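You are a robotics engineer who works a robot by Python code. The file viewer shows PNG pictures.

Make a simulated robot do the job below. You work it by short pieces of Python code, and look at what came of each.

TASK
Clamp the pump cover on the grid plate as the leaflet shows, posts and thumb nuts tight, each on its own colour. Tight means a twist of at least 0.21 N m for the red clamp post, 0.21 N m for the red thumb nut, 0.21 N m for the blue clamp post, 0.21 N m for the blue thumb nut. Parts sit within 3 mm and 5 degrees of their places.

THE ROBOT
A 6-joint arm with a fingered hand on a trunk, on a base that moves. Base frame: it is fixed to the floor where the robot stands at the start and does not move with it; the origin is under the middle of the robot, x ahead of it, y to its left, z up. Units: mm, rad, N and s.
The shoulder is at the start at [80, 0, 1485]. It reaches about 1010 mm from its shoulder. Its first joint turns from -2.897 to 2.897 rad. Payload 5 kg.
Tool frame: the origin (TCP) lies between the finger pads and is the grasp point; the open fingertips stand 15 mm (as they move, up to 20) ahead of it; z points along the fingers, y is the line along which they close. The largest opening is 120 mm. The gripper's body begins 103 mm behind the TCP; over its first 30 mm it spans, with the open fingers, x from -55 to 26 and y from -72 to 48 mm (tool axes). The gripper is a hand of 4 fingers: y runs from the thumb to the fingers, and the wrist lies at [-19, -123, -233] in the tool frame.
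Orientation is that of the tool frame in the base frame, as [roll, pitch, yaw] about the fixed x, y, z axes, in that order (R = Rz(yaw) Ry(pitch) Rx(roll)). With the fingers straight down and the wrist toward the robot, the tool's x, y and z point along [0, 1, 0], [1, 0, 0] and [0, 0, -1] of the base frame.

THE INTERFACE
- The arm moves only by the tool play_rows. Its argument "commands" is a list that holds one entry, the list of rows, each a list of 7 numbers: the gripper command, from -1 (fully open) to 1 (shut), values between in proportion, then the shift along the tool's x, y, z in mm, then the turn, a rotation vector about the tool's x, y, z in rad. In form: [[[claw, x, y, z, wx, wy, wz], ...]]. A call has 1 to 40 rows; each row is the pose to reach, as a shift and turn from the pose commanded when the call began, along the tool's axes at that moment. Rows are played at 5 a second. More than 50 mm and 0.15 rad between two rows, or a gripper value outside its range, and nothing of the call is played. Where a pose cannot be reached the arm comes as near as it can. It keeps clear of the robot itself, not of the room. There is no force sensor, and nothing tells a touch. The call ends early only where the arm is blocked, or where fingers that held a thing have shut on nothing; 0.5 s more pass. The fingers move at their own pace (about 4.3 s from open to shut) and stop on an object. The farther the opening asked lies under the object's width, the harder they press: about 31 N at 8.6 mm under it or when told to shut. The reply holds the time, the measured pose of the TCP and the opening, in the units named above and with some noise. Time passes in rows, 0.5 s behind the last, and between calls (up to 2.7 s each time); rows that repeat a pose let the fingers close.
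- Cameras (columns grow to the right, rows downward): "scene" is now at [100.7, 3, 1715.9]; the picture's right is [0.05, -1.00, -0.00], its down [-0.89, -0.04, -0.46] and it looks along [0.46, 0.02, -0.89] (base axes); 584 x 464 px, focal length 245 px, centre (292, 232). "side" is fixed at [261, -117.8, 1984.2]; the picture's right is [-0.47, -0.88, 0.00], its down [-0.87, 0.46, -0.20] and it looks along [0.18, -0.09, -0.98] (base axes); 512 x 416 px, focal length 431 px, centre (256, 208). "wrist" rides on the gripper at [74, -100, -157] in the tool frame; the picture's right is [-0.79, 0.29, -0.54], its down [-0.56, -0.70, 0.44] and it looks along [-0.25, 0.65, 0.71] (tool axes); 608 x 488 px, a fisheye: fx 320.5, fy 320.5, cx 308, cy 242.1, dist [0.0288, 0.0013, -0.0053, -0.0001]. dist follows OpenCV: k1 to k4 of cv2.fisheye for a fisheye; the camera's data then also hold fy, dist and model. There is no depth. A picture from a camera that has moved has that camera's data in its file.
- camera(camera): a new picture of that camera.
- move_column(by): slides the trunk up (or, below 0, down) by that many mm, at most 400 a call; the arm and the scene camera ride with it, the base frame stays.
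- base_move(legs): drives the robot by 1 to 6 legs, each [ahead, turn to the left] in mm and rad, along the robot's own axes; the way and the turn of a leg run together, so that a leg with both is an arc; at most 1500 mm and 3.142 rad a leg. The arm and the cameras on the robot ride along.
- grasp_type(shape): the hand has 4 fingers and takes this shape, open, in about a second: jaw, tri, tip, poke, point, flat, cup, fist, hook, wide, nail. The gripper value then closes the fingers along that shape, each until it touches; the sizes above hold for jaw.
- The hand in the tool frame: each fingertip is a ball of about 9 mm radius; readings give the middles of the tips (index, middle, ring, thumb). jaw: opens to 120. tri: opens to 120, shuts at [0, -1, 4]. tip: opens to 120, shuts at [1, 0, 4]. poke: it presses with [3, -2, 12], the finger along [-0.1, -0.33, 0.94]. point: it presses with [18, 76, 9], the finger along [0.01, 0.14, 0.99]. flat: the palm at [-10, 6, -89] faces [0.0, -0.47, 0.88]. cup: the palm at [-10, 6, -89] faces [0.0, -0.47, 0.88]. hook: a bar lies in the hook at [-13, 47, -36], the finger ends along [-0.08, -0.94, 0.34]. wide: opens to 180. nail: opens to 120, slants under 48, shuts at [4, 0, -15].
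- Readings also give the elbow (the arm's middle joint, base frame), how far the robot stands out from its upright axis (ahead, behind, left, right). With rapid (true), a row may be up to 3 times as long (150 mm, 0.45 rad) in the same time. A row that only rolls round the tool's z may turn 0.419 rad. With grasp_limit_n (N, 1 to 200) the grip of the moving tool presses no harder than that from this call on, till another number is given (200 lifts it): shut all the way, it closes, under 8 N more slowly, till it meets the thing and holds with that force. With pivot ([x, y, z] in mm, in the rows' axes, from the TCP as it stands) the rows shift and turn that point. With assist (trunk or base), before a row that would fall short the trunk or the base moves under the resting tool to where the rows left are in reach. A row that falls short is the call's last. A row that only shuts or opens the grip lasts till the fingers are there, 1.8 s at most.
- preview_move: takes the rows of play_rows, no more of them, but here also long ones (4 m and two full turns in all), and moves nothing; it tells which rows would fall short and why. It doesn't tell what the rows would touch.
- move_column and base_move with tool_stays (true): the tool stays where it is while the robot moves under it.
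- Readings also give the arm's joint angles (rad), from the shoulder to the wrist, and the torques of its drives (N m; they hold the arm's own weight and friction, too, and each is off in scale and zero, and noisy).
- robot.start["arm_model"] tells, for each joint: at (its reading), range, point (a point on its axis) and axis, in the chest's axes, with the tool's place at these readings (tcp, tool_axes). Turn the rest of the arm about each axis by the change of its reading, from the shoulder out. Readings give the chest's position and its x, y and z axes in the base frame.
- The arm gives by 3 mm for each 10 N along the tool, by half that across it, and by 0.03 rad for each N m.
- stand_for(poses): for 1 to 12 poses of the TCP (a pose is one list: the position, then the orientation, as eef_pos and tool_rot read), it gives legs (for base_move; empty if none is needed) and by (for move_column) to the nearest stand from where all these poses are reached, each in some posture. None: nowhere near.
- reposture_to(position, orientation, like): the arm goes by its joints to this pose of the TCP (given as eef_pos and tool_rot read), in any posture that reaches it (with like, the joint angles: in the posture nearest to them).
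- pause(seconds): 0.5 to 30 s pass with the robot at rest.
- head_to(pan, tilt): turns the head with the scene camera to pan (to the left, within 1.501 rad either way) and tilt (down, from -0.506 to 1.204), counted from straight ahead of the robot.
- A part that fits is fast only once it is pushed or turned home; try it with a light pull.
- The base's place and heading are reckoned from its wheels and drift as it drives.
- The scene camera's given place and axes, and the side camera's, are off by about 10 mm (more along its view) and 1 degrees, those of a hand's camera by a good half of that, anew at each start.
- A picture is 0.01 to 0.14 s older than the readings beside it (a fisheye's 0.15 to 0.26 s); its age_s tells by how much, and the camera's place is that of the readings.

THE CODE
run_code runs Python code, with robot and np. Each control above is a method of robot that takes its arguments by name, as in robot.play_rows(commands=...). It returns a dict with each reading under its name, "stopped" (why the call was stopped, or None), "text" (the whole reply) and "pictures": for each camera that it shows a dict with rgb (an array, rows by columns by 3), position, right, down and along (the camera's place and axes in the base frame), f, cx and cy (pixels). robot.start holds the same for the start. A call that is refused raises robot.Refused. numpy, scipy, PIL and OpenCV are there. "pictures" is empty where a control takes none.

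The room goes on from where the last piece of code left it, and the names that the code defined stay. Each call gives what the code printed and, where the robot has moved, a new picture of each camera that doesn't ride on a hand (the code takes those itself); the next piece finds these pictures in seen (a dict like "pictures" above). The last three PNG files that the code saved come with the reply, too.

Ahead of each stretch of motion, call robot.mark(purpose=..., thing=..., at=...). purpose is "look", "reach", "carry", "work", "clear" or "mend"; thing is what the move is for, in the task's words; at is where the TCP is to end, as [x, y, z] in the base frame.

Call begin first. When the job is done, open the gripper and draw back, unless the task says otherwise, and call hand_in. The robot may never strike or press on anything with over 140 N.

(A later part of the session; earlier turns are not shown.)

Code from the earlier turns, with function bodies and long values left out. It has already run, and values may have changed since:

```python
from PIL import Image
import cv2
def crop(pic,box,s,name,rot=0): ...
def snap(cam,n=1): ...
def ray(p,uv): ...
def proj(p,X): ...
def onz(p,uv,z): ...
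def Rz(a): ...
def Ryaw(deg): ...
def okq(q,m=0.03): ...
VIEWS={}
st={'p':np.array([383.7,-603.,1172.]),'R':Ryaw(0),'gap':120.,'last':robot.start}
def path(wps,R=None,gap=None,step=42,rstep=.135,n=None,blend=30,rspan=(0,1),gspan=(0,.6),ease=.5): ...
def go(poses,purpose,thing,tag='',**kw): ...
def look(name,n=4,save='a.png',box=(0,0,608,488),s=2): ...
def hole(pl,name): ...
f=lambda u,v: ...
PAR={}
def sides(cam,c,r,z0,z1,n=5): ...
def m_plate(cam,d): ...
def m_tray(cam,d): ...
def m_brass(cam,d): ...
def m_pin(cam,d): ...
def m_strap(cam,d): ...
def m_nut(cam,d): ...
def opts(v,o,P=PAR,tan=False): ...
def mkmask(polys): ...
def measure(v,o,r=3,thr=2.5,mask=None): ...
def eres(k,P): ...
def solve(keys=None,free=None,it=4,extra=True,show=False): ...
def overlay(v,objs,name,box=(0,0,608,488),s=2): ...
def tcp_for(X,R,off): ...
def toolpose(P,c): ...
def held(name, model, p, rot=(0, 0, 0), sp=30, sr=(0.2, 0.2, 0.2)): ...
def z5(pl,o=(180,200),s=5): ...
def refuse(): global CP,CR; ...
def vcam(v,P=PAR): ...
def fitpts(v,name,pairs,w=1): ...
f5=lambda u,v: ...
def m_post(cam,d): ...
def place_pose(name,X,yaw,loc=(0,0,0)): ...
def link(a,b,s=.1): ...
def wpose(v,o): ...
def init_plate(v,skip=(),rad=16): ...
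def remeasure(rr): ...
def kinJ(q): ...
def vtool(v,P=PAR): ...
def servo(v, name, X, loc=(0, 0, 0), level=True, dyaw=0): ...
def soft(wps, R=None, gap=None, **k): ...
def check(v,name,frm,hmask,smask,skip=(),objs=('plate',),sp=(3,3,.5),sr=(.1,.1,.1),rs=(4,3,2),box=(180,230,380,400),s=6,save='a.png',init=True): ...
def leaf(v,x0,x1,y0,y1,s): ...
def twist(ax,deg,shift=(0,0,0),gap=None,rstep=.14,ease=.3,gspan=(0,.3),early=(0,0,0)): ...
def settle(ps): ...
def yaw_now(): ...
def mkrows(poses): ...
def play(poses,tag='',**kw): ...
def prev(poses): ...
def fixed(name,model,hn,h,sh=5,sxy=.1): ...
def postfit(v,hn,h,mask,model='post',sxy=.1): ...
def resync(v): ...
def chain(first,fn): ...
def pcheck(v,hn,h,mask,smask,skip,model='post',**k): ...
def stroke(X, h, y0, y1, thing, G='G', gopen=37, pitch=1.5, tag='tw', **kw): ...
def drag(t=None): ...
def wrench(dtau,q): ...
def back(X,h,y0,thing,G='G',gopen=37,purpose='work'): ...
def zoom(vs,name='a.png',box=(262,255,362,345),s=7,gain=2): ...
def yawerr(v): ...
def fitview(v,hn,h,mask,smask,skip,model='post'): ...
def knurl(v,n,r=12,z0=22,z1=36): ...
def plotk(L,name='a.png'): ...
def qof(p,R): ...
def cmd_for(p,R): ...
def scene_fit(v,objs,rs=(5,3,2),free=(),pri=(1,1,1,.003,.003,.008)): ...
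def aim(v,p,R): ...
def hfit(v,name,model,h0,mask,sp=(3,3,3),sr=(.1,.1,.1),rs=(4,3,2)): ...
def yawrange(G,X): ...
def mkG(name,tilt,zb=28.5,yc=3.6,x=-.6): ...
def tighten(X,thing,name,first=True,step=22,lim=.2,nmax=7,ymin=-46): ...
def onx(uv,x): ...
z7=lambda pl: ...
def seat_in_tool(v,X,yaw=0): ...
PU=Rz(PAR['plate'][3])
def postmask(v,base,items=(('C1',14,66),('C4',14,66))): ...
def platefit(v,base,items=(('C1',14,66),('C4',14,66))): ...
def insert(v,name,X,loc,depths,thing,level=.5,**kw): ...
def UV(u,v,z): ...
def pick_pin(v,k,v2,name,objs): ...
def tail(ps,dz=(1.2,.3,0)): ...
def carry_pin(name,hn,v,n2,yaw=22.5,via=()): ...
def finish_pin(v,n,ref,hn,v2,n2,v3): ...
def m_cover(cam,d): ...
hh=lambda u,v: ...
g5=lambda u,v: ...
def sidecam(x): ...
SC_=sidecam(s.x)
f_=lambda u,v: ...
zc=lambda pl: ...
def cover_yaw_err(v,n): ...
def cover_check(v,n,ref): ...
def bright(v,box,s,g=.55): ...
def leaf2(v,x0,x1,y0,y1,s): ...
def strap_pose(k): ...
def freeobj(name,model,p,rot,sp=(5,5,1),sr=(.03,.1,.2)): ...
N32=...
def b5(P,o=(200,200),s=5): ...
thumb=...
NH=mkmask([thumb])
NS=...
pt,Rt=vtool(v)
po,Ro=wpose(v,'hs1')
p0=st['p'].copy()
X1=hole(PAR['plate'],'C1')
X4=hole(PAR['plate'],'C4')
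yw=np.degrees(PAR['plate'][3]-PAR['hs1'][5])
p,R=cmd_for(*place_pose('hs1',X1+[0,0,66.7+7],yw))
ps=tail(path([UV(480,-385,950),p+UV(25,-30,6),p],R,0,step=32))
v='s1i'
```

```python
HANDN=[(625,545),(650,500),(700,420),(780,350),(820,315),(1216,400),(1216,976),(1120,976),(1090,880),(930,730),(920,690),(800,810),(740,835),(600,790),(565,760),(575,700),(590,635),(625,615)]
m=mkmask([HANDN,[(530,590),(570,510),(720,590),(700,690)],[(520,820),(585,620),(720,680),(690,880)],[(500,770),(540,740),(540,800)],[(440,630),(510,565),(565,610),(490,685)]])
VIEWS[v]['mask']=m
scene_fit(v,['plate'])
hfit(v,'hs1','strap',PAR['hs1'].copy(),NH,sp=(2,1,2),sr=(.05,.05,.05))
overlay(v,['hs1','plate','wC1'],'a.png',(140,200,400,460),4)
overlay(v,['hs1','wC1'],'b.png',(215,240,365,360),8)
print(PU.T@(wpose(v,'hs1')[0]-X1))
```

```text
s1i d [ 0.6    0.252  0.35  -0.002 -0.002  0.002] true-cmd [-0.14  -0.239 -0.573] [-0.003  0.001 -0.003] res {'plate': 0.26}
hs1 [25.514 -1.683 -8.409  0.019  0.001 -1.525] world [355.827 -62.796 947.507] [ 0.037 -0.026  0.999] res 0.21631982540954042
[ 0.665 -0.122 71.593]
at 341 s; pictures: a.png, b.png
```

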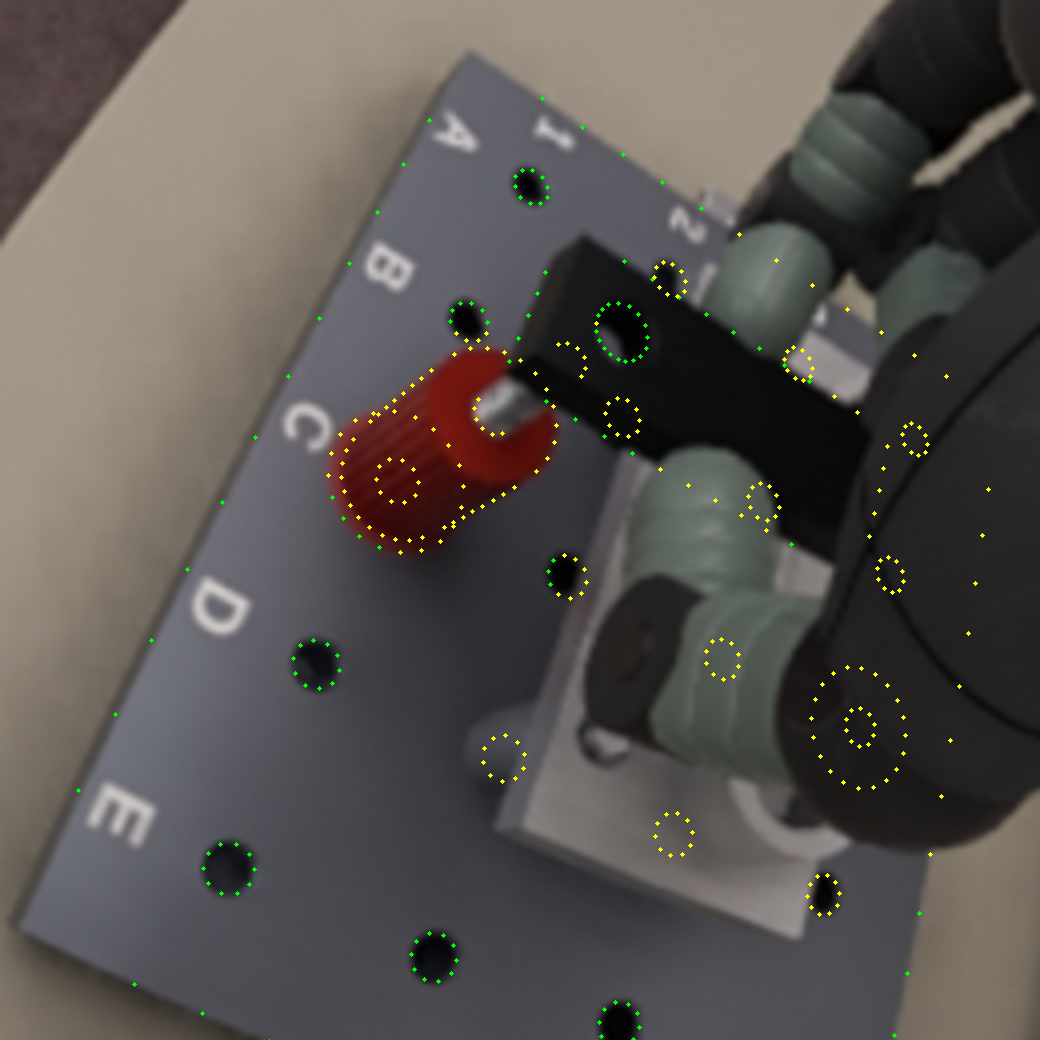

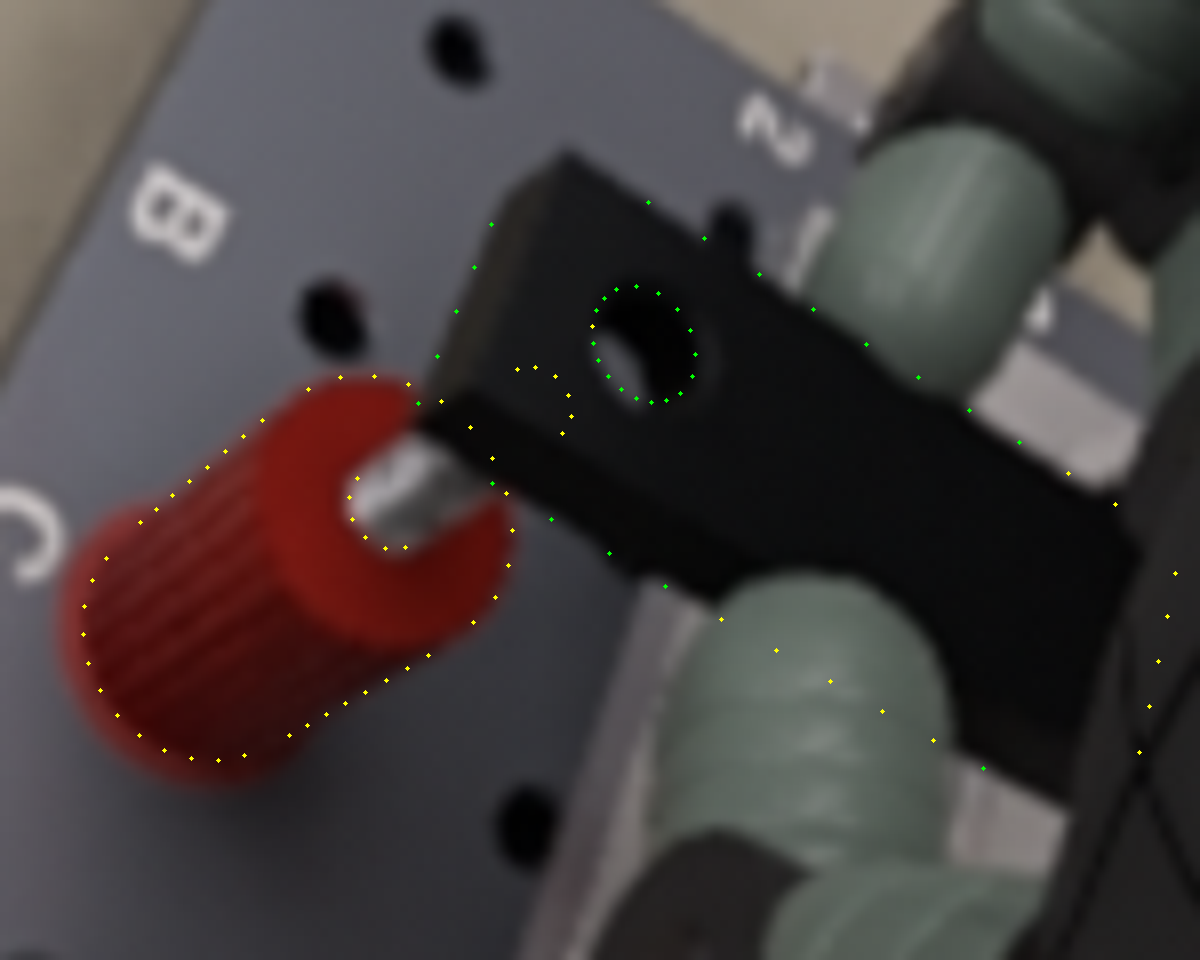

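```python
r=insert(v,'hs1',X1+[0,0,66.7],(0,0,0),(3.5,1.5,-.5,-3,-6,-9,-11,-11.5),'black strap for the red post',level=.3)
v='s1j'; look(v,save=None); VIEWS[v]['mask']=m
scene_fit(v,['plate'])
hfit(v,'hs1','strap_o',PAR['hs1'].copy(),NH,sp=(2,1,2),sr=(.1,.05,.05))
overlay(v,['hs1','wC1'],'b.png',(215,230,365,350),8)
print(PU.T@(wpose(v,'hs1')[0]-X1))
```

```text
part at [355.827 -62.796 947.507] to go [-0.662 -0.136 -4.893] axis [ 0.037 -0.026  0.999]
part at [355.827 -62.796 947.507] to go [-0.662 -0.136 -4.893] axis [ 0.037 -0.026  0.999]
ins t 343.4 pos [377.5 -53.2 924.3] err [-0.982 -1.361  0.947] rerr [ 1.  1. -2.] gap 16.9 stop None
    tips [[5.5, 15.7, -14.4], [-11.7, -2.2, -68.8], [-33.4, -6.1, -78.3], [2.9, -19.9, -17.2]] tq [-0.25, 10.71, 2.24, 7.55, 1.54, 0.21, -0.25]
s1j cam in read [  72.902  -99.628 -157.167] [-0.612  0.835  2.452] in cmd [  74.409 -100.537 -158.084] [-0.613  0.836  2.454]
s1j d [-0.137  1.317  0.467 -0.003  0.001  0.001] true-cmd [-1.123 -0.28  -0.639] [-0.003  0.003 -0.004] res {'plate': 0.28}
hs1 [25.512 -1.333 -8.145  0.019  0.018 -1.533] world [354.058 -62.603 930.848] [ 0.022 -0.002  1.   ] res 0.11746090380908608
[-0.903  0.72  54.934]
at 343 s; pictures: scene, side, b.png
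```

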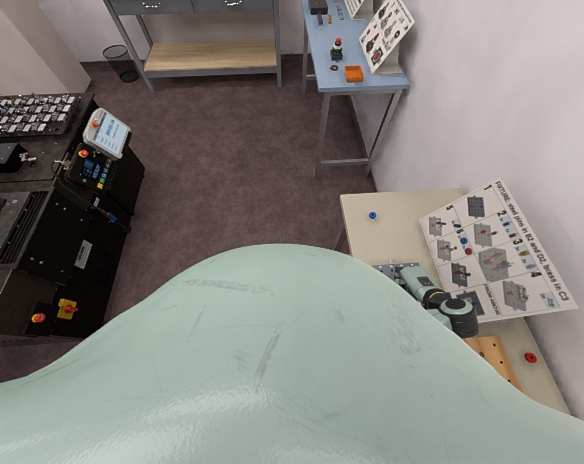

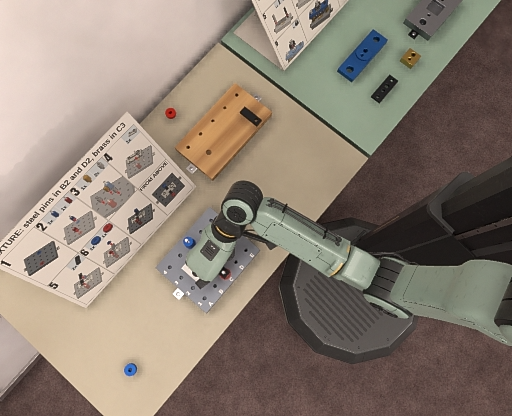

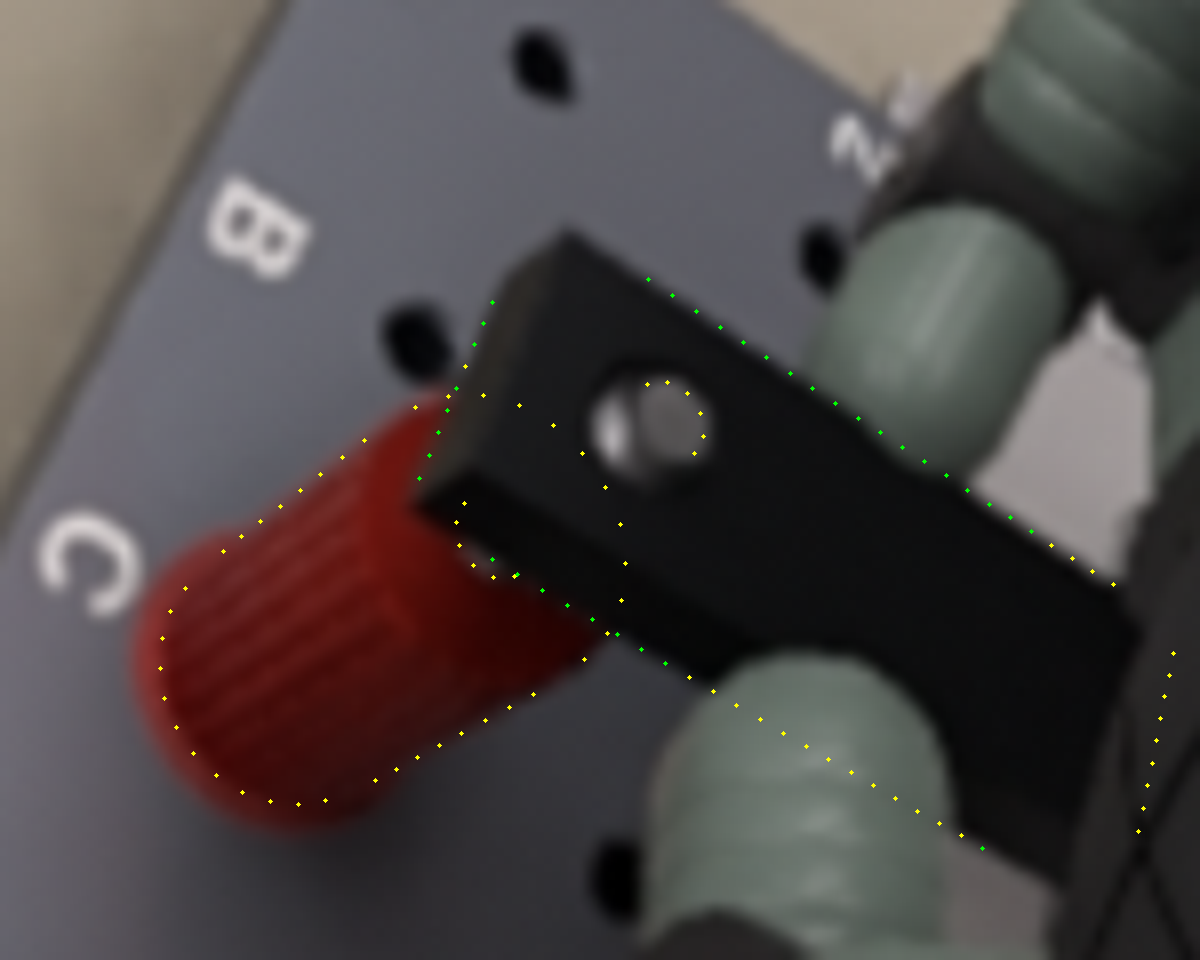

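```python
p0=st['p']+UV(.4,-.3,0); R1=Rz(-.004)@st['R']
r=go([(p0-[0,0,d],R1,0) for d in (4,8.5,12,13.6,13.9)],'carry','black strap for the red post','seat')
v='s1k'; look(v,save='a.png'); VIEWS[v]['mask']=mkmask([HANDN,[(530,590),(570,510),(720,590),(700,690)],[(550,820),(600,620),(740,680),(730,890)],[(520,770),(570,730),(570,800)],[(470,620),(540,545),(595,600),(520,675)]])
scene_fit(v,['plate'])
hfit(v,'hs1','strap_o',PAR['hs1'].copy(),NH,sp=(2,1,2),sr=(.1,.05,.05))
overlay(v,['hs1','wC1'],'b.png',(215,230,365,350),8)
print(PU.T@(wpose(v,'hs1')[0]-X1),PU.T@wpose(v,'hs1')[1][:,0])
```

```text
seat t 344.7 pos [378.7 -52.7 909.6] err [-0.265 -0.733  0.147] rerr [ 2. -2.  5.] gap 17.1 stop None
    tips [[5.5, 15.7, -14.4], [-11.7, -2.2, -68.8], [-33.4, -6.1, -78.3], [2.9, -19.9, -17.2]] tq [-0.36, 11.08, 2.71, 7.94, 1.56, 0.2, -0.48]
s1k cam in read [  74.135  -99.924 -157.903] [-0.607  0.837  2.458] in cmd [  74.479 -101.057 -157.799] [-0.607  0.838  2.452]
s1k d [-0.653  1.694  1.192 -0.004 -0.     0.   ] true-cmd [-1.75   0.08  -0.604] [-0.005  0.002  0.   ] res {'plate': 0.28}
hs1 [25.771 -1.705 -8.631  0.045  0.01  -1.515] world [353.799 -62.814 917.442] [0.048 0.001 0.999] res 0.29025224769911534
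[-1.222  0.622 41.528] [ 0.998  0.034 -0.044]
at 345 s; pictures: scene, side, a.png, b.png
```

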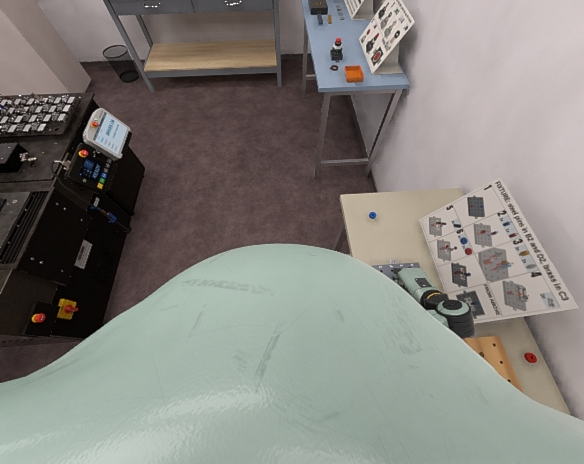

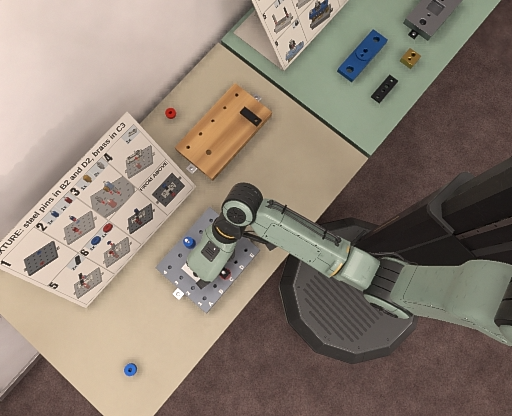

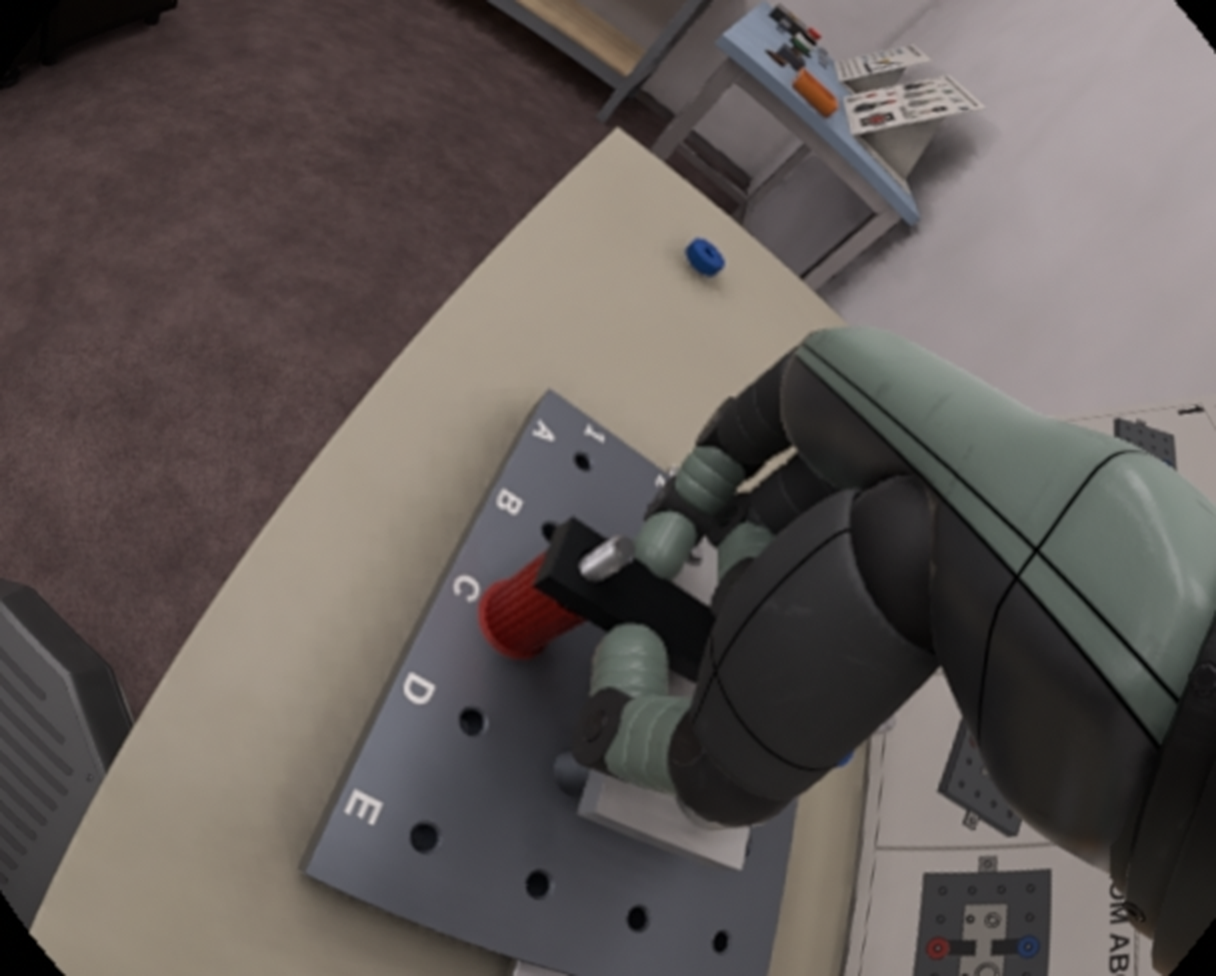

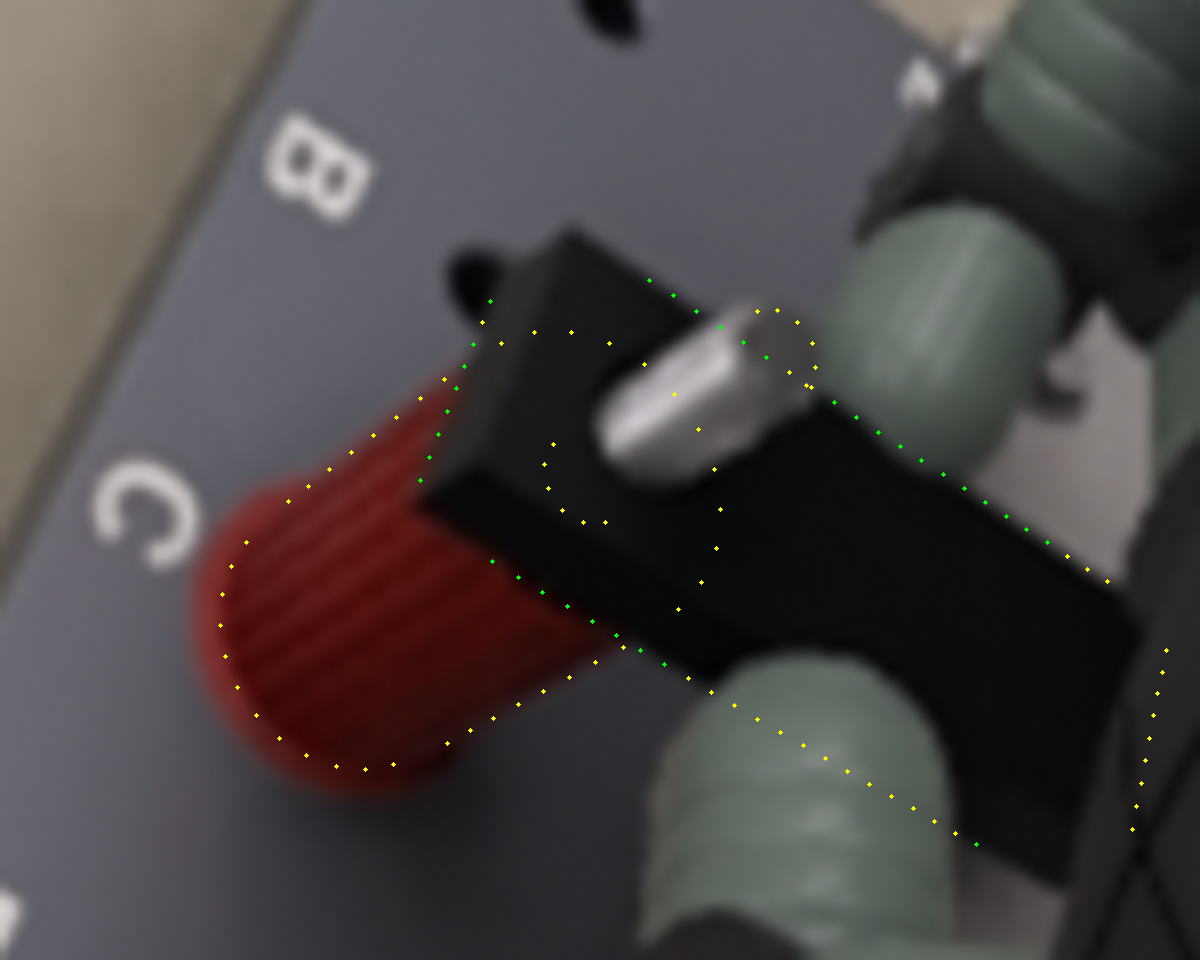

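```python
h0=PAR['hs1'].copy(); h0[3:5]=[0.0,0.015]
hfit(v,'hs1','strap_o',h0,NH*mkmask([[(590,520),(650,520),(650,580),(590,560)]]),sp=(2,1,2),sr=(.002,.01,.05))
print(PU.T@(wpose(v,'hs1')[0]-X1),PU.T@wpose(v,'hs1')[1][:,0])
po,Ro=strap_pose('s2'); Xc=po+Ro@np.array([21,0,10.])
for y in (-75,-68,100,104,108,112):
  for dz in (0,30):
    R=Ryaw(y); p=Xc-R@np.array([4,-1.5,-15.5])+[0,0,dz]; q,ok=qof(p,R); print(y,dz,q,ok,okq(q,.0))
for y in (-68,112):
  for dz in (41.5,75,90):
    R=Ryaw(y); p=X4+UV(-21,0,dz+8)-R@np.array([4,-1.5,-15.5]); q,ok=qof(p,R); print('place',y,dz,q,ok,okq(q,.0))
print(robot.start['arm_model'])
s=snap('side',4); print(onz(SC_,(252.5,115),891))
crop(s,(150,70,300,220),6,'a.png')
```

```text
hs1 [25.401 -1.585 -8.067  0.     0.017 -1.536] world [354.097 -62.558 916.882] [ 0.003 -0.008  1.   ] res 0.29091668398479487
[-0.849  0.748 40.968] [ 1.     0.012 -0.   ]
-75 0 [ 1.507  0.561  0.     0.838 -0.648 -1.475  1.729] True True
-75 30 [ 1.507  0.535  0.     0.974 -0.644 -1.562  1.663] True True
-68 0 [ 1.511  0.505  0.     0.935 -0.652 -1.431  1.603] True True
-68 30 [ 1.511  0.485  0.     1.057 -0.646 -1.513  1.541] True True
100 0 [ 1.898  0.955  0.     0.085  0.639 -1.279 -2.069] False True
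100 30 [ 1.898  1.046  0.    -0.041  0.655 -1.253 -2.097] False False
104 0 [ 1.892  0.989  0.     0.022  0.617 -1.288 -2.131] False False
104 30 [ 1.892  0.928  0.     0.23   0.613 -1.412 -2.05 ] False True
108 0 [ 1.885  1.029  0.    -0.053  0.595 -1.289 -2.196] False False
108 30 [ 1.885  0.964  0.     0.16   0.593 -1.415 -2.116] False True
112 0 [ 1.878  0.803  0.     0.452  0.55  -1.554 -2.09 ] False True
112 30 [ 1.878  0.999  0.     0.096  0.57  -1.421 -2.179] False True
place -68 41.5 [ 0.797  0.428  0.     1.162 -0.543 -1.963  2.111] True True
place -68 75 [ 0.797  0.424  0.     1.267 -0.567 -2.048  2.052] True False
place -68 90 [ 0.797  0.425  0.     1.309 -0.58  -2.085  2.026] True False
place 112 41.5 [ 1.269  0.267  0.     1.405  0.633 -1.542 -1.363] True True
place 112 75 [ 1.269  0.27   0.     1.498  0.634 -1.62  -1.306] True True
place 112 90 [ 1.269  0.275  0.     1.537  0.635 -1.654 -1.28 ] True True
{'at': [1.28805, 0.88558, 0.0, 1.24704, 0.6463, -1.85808, -1.01142], 'range': [[-2.86234, 2.86234], [-1.15192, 2.16421], [0.0, 0.0], [0.03491, 2.56563], [-2.86234, 2.86234], [-2.00713, 2.00713], [-3.00197, 3.00197]], 'point': [[79.9, 0.4, 105.1], [79.9, 0.3, 0.1], [106.3, -90.5, -77.2], [174.7, -325.9, -227.5], [206.1, -434.1, -202.3], [260.7, -621.9, -79.2], [302.8, -621.9, -135.1]], 'axis': [[0.0001, -0.0002, -1.0], [-0.9603, -0.279, 0.0], [0.0, 0.0, 0.0], [-0.9603, -0.279, 0.0], [0.2361, -0.8126, 0.5329], [-0.6771, -0.5309, -0.5096], [0.6015, -0.0004, -0.7989]], 'slides': [False, False, False, False, False, False, False], 'tcp': [383.5, -602.6, -312.2], 'tool_axes': [[-0.0001, 1.0, -0.0005], [1.0, 0.0001, -0.0004], [-0.0004, -0.0005, -1.0]]}
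[ 703.295 -321.436  891.   ]
at 345 s; pictures: a.png
```

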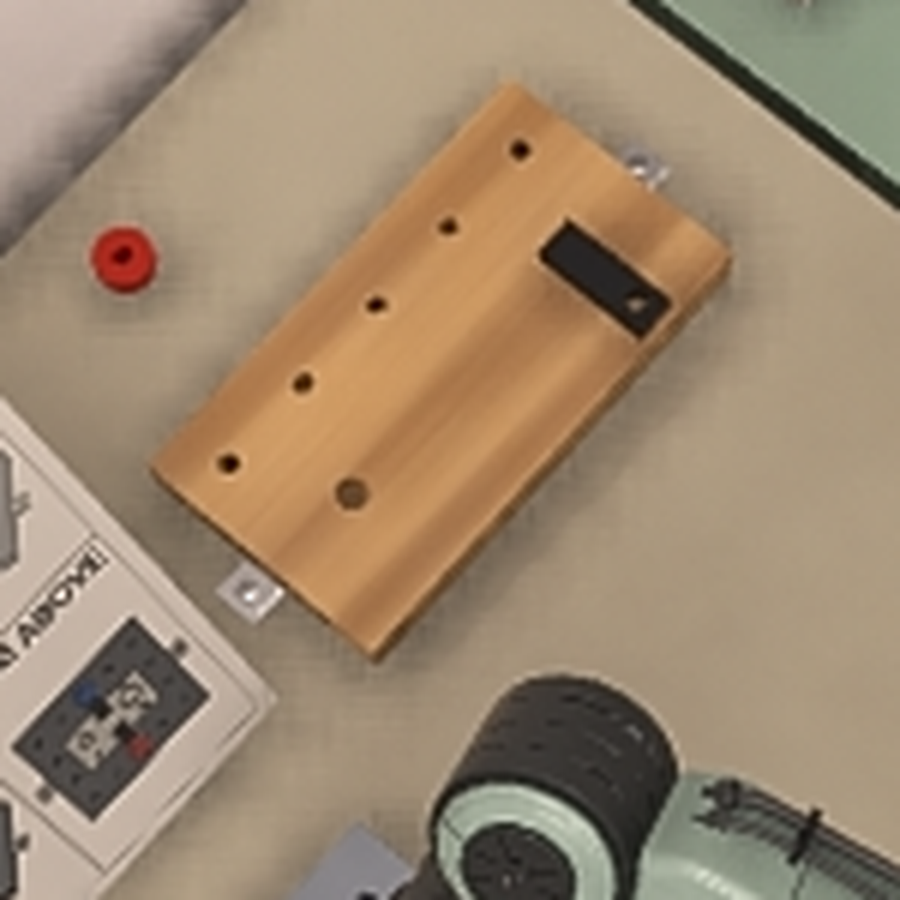

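```python
def on_toolx(v,uv,x):
    o,d=ray(vcam(v),uv); pt,Rt=vtool(v); o=Rt.T@(o-pt); d=Rt.T@d; return o+d*(x-o[0])/d[0]
for nm,px in [('DIP centre',(235+830/7,235+408/7)),('DIP low',(235+772/7,235+445/7)),('c2',(235+850/7,235+525/7)),('c3',(235+880/7,235+298/7))]:
    print(nm,[on_toolx('s1f_',px,x) for x in (-1,-11)])
def grid(v,x,box,s,name):
    im=bright(v,box,s); pt,Rt=vtool(v); c=vcam(v)
    for z in range(-70,1,10):
        for y in range(-30,61,10):
            q=(proj(c,(pt+Rt@np.array([x,y,z]))[None])[0]-box[:2])*s; cv2.circle(im,tuple(int(a) for a in q),2,(255,0,0) if y==0 or z==-30 else (255,255,0),-1)
    Image.fromarray(im).save(name)
grid('s1f_',-1,(300,200,420,330),8,'a.png'); grid('s1k',-1,(300,200,420,330),8,'b.png')
```

```text
DIP centre [array([ -1.   ,  -0.053, -38.374]), array([-11.   ,  12.467, -23.061])]
DIP low [array([ -1.   ,  -1.053, -31.472]), array([-11.   ,  11.344, -15.302])]
c2 [array([ -1.   , -13.536, -45.051]), array([-11.   ,  -2.689, -30.566])]
c3 [array([ -1.   ,   9.845, -41.418]), array([-11.   ,  23.593, -26.482])]
at 345 s; pictures: a.png, b.png
```

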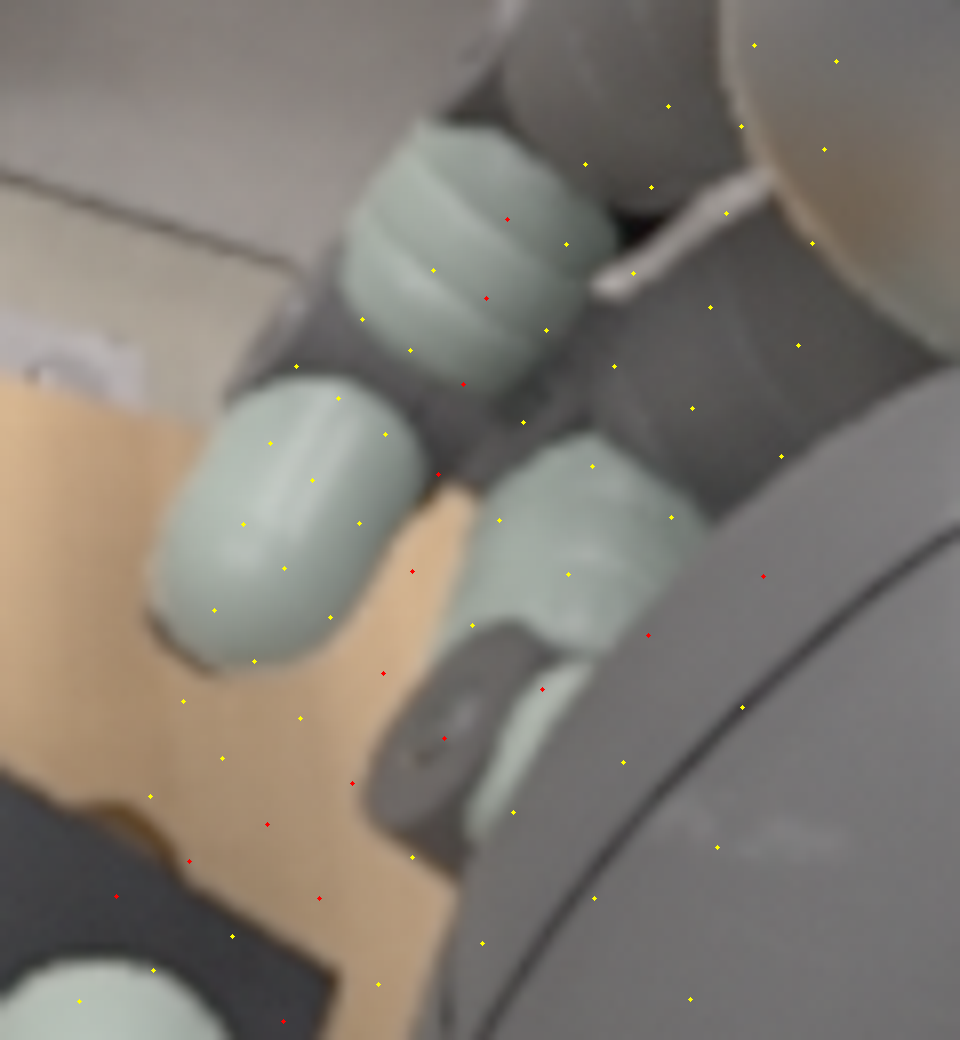

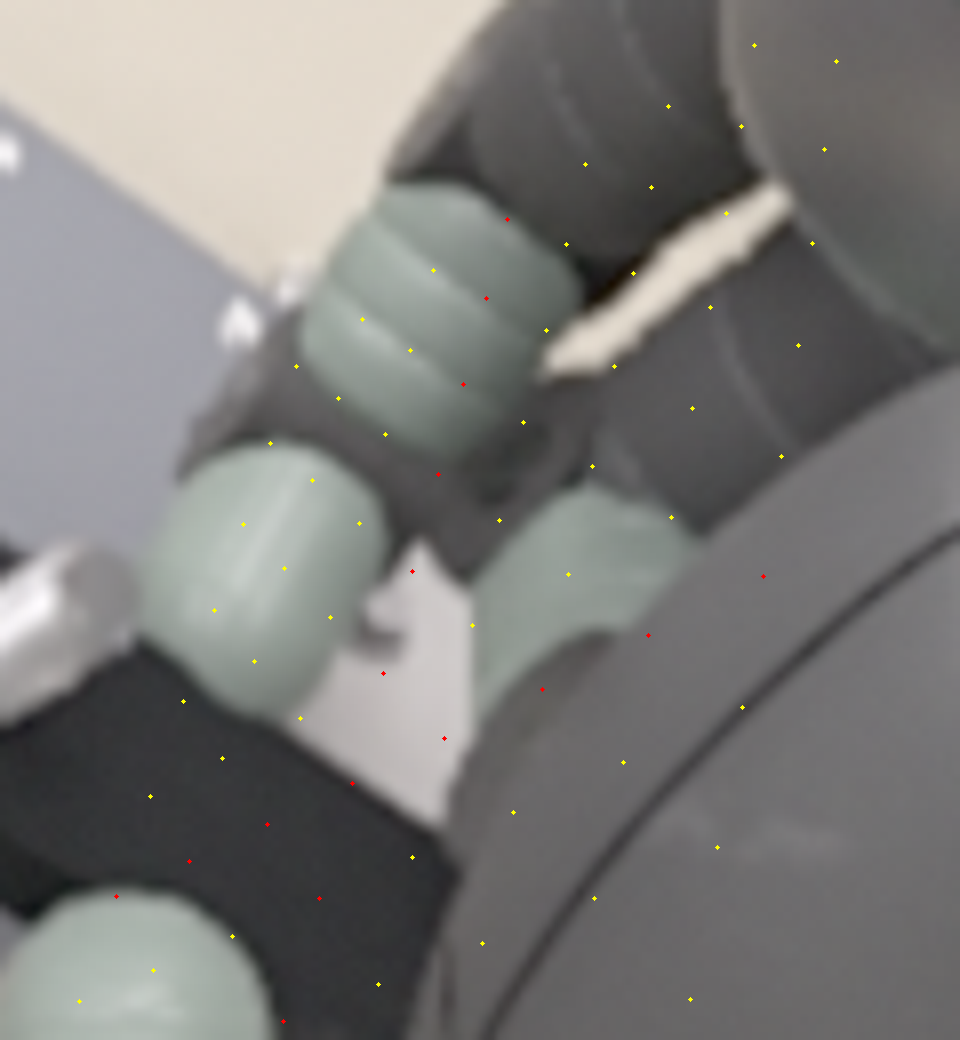

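```python
p0=st['p'].copy(); R0=st['R'].copy()
ps=[(p0-[0,0,.3],R0,32),(p0-[0,0,.3],R0,32),(p0-[0,0,.2],R0,32),(p0,R0,32),(p0+[0,0,1],R0,32),(p0+[0,0,5],R0,32),(p0+[0,0,17],R0,32),(p0+[0,0,32],R0,32),(p0+[0,0,41],R0,32)]
ps=[(p0,R0,32)]+ps[5:]
r=go(ps,'clear','black strap on the red post','rel')
look('s1l')
```

```text
rel t 347.0 pos [378.5 -51.8 951.4] err [-0.465  0.167  0.947] rerr [ 2. -2.  5.] gap 32.3 stop None
    tips [[2.7, 25.2, -14.8], [-11.4, -4.4, -55.6], [-33.0, -8.1, -65.4], [2.8, -26.0, -16.0]] tq [-0.84, 11.34, 2.07, 9.73, 1.61, 0.23, -0.15]
s1l cam in read [  73.392 -100.232 -157.208] [-0.611  0.838  2.456] in cmd [  73.599 -100.425 -157.878] [-0.611  0.839  2.45 ]
at 347 s; pictures: scene, side, a.png
```

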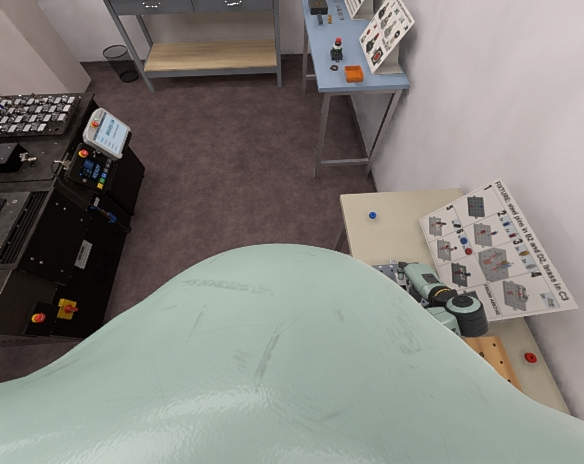

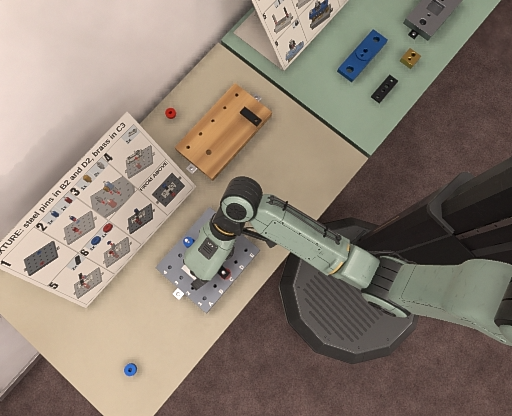

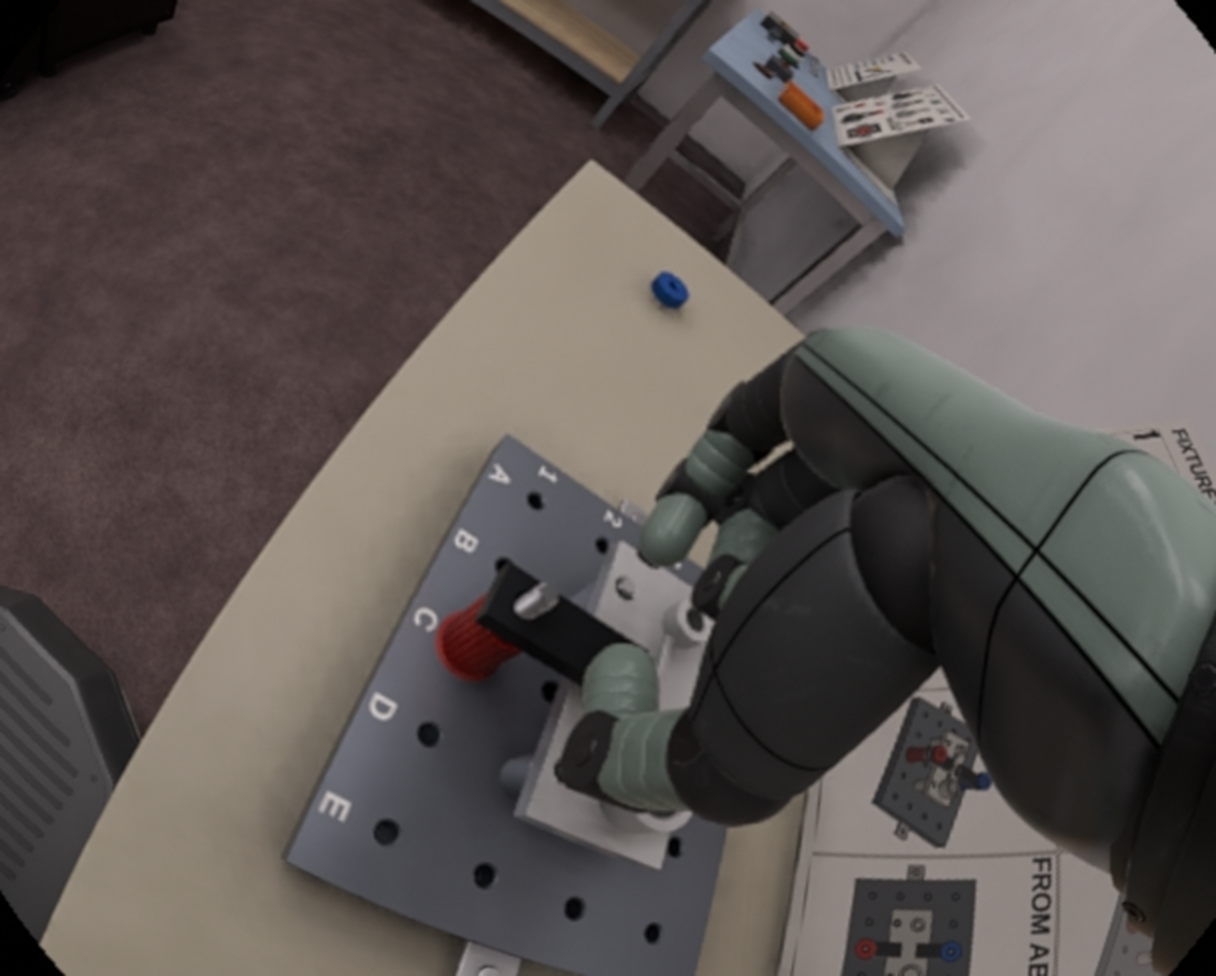

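```python
v='s1l'
VIEWS[v]['mask']=N32*mkmask([[(470,620),(505,550),(660,640),(590,700)],[(505,820),(610,530),(720,580),(680,880)],[(490,770),(530,740),(530,800)],[(430,630),(490,580),(530,650),(470,690)]])
scene_fit(v,['plate'],pri=(2,2,3,.003,.003,.008))
freeobj('sr','strap_o',X1+[0,0,41.2],[0,0,.385],sp=(.5,.5,.5),sr=(.003,.003,.1))
mm=N32*mkmask([[(515,590),(545,570),(565,600),(540,620)]])
for rr in (3,2,2): measure(v,'sr',rr,mask=mm); solve([(v,'sr')],['sr'],extra=False)
print(PU.T@(PAR['sr'][:3]-X1),np.degrees(PAR['sr'][5]-PAR['plate'][3]))
overlay(v,['sr','wC1'],'a.png',(205,255,355,375),8)
```

```text
s1l d [ 0.11   0.393 -0.125 -0.002 -0.     0.001] true-cmd [-0.494  0.063 -1.206] [-0.001  0.     0.001] res {'plate': 0.22}
[-0.865  0.789 41.198] -0.7882501585186672
at 347 s; pictures: a.png
```

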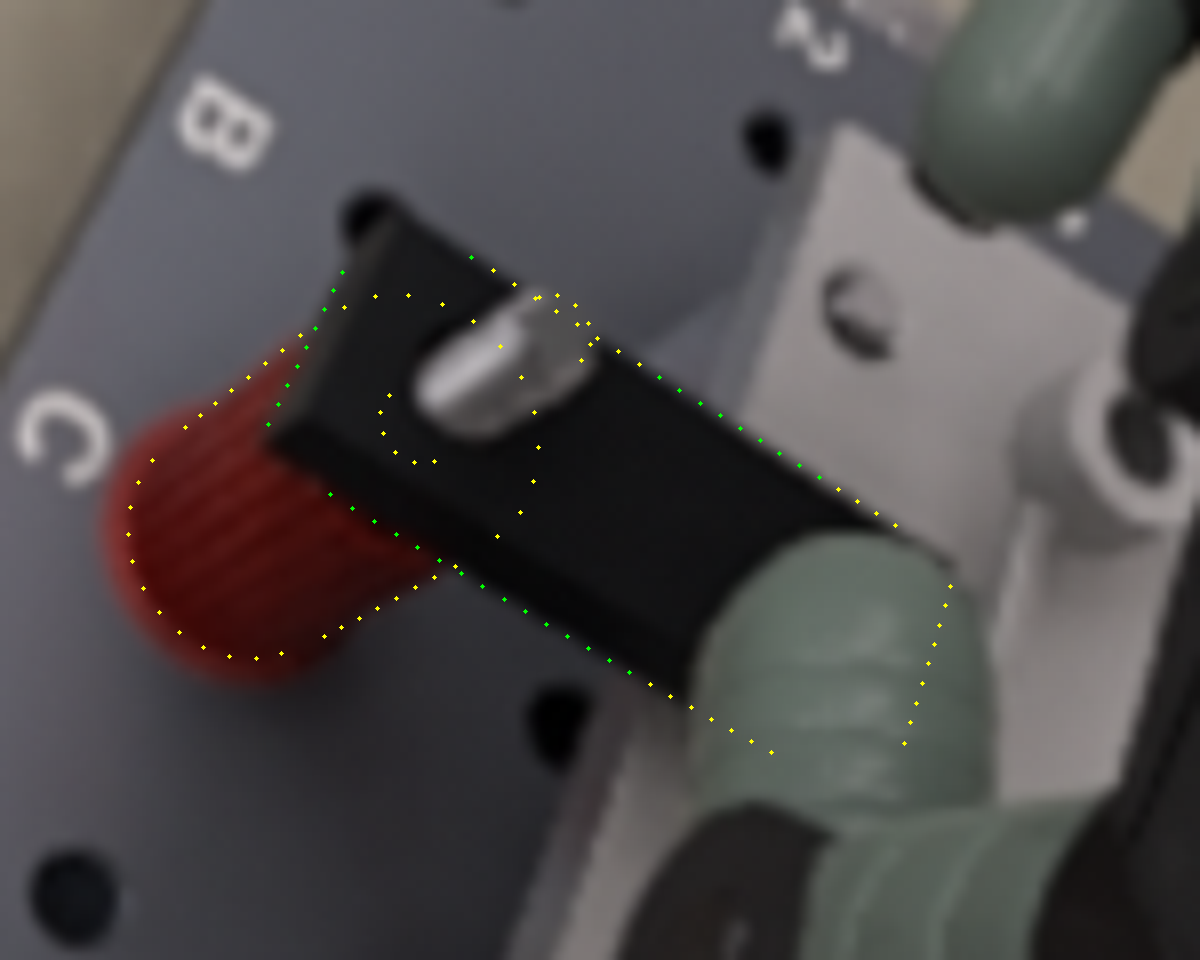

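```python
v='s1l'; w=VIEWS[v]; pt,Rt=vtool(v); c=vcam(v); box=(270,220,400,420); s=6
im=bright(v,box,s,g=.8)
for i in (0,3):
    x=pt+Rt@np.array(w['tips'][i]); d=x-c['position']; d/=np.linalg.norm(d); e1=np.cross(d,[0,0,1]); e1/=np.linalg.norm(e1); e2=np.cross(d,e1)
    for a in np.linspace(0,2*np.pi,30):
        q=(proj(c,(x+9*(np.cos(a)*e1+np.sin(a)*e2))[None])[0]-box[:2])*s; cv2.circle(im,tuple(int(k) for k in q),2,(255,255,0),-1)
    q=(proj(c,x[None])[0]-box[:2])*s; cv2.circle(im,tuple(int(k) for k in q),3,(255,0,0),-1)
Image.fromarray(im).save('a.png')
for px in [(205+912/8,255+180/8),(205+950/8,255+212/8),(205+985/8,255+232/8)]:
    print([on_toolx(v,px,x) for x in (7.7,2.7,-2.3)])
Image.fromarray(bright('s1e',(245,340,345,440),9,g=.8)).save('b.png')
Image.fromarray(bright('s1e',(300,190,390,280),9,g=.8)).save('c.png')
```

```text
[array([ 7.7  , 19.567, -7.303]), array([ 2.7  , 27.95 ,  3.441]), array([-2.3  , 36.332, 14.186])]
[array([  7.7  ,  12.457, -15.825]), array([ 2.7  , 20.344, -5.673]), array([-2.3  , 28.232,  4.478])]
[array([  7.7  ,   7.607, -22.476]), array([  2.7  ,  15.158, -12.787]), array([-2.3  , 22.708, -3.098])]
at 347 s; pictures: a.png, b.png, c.png
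```

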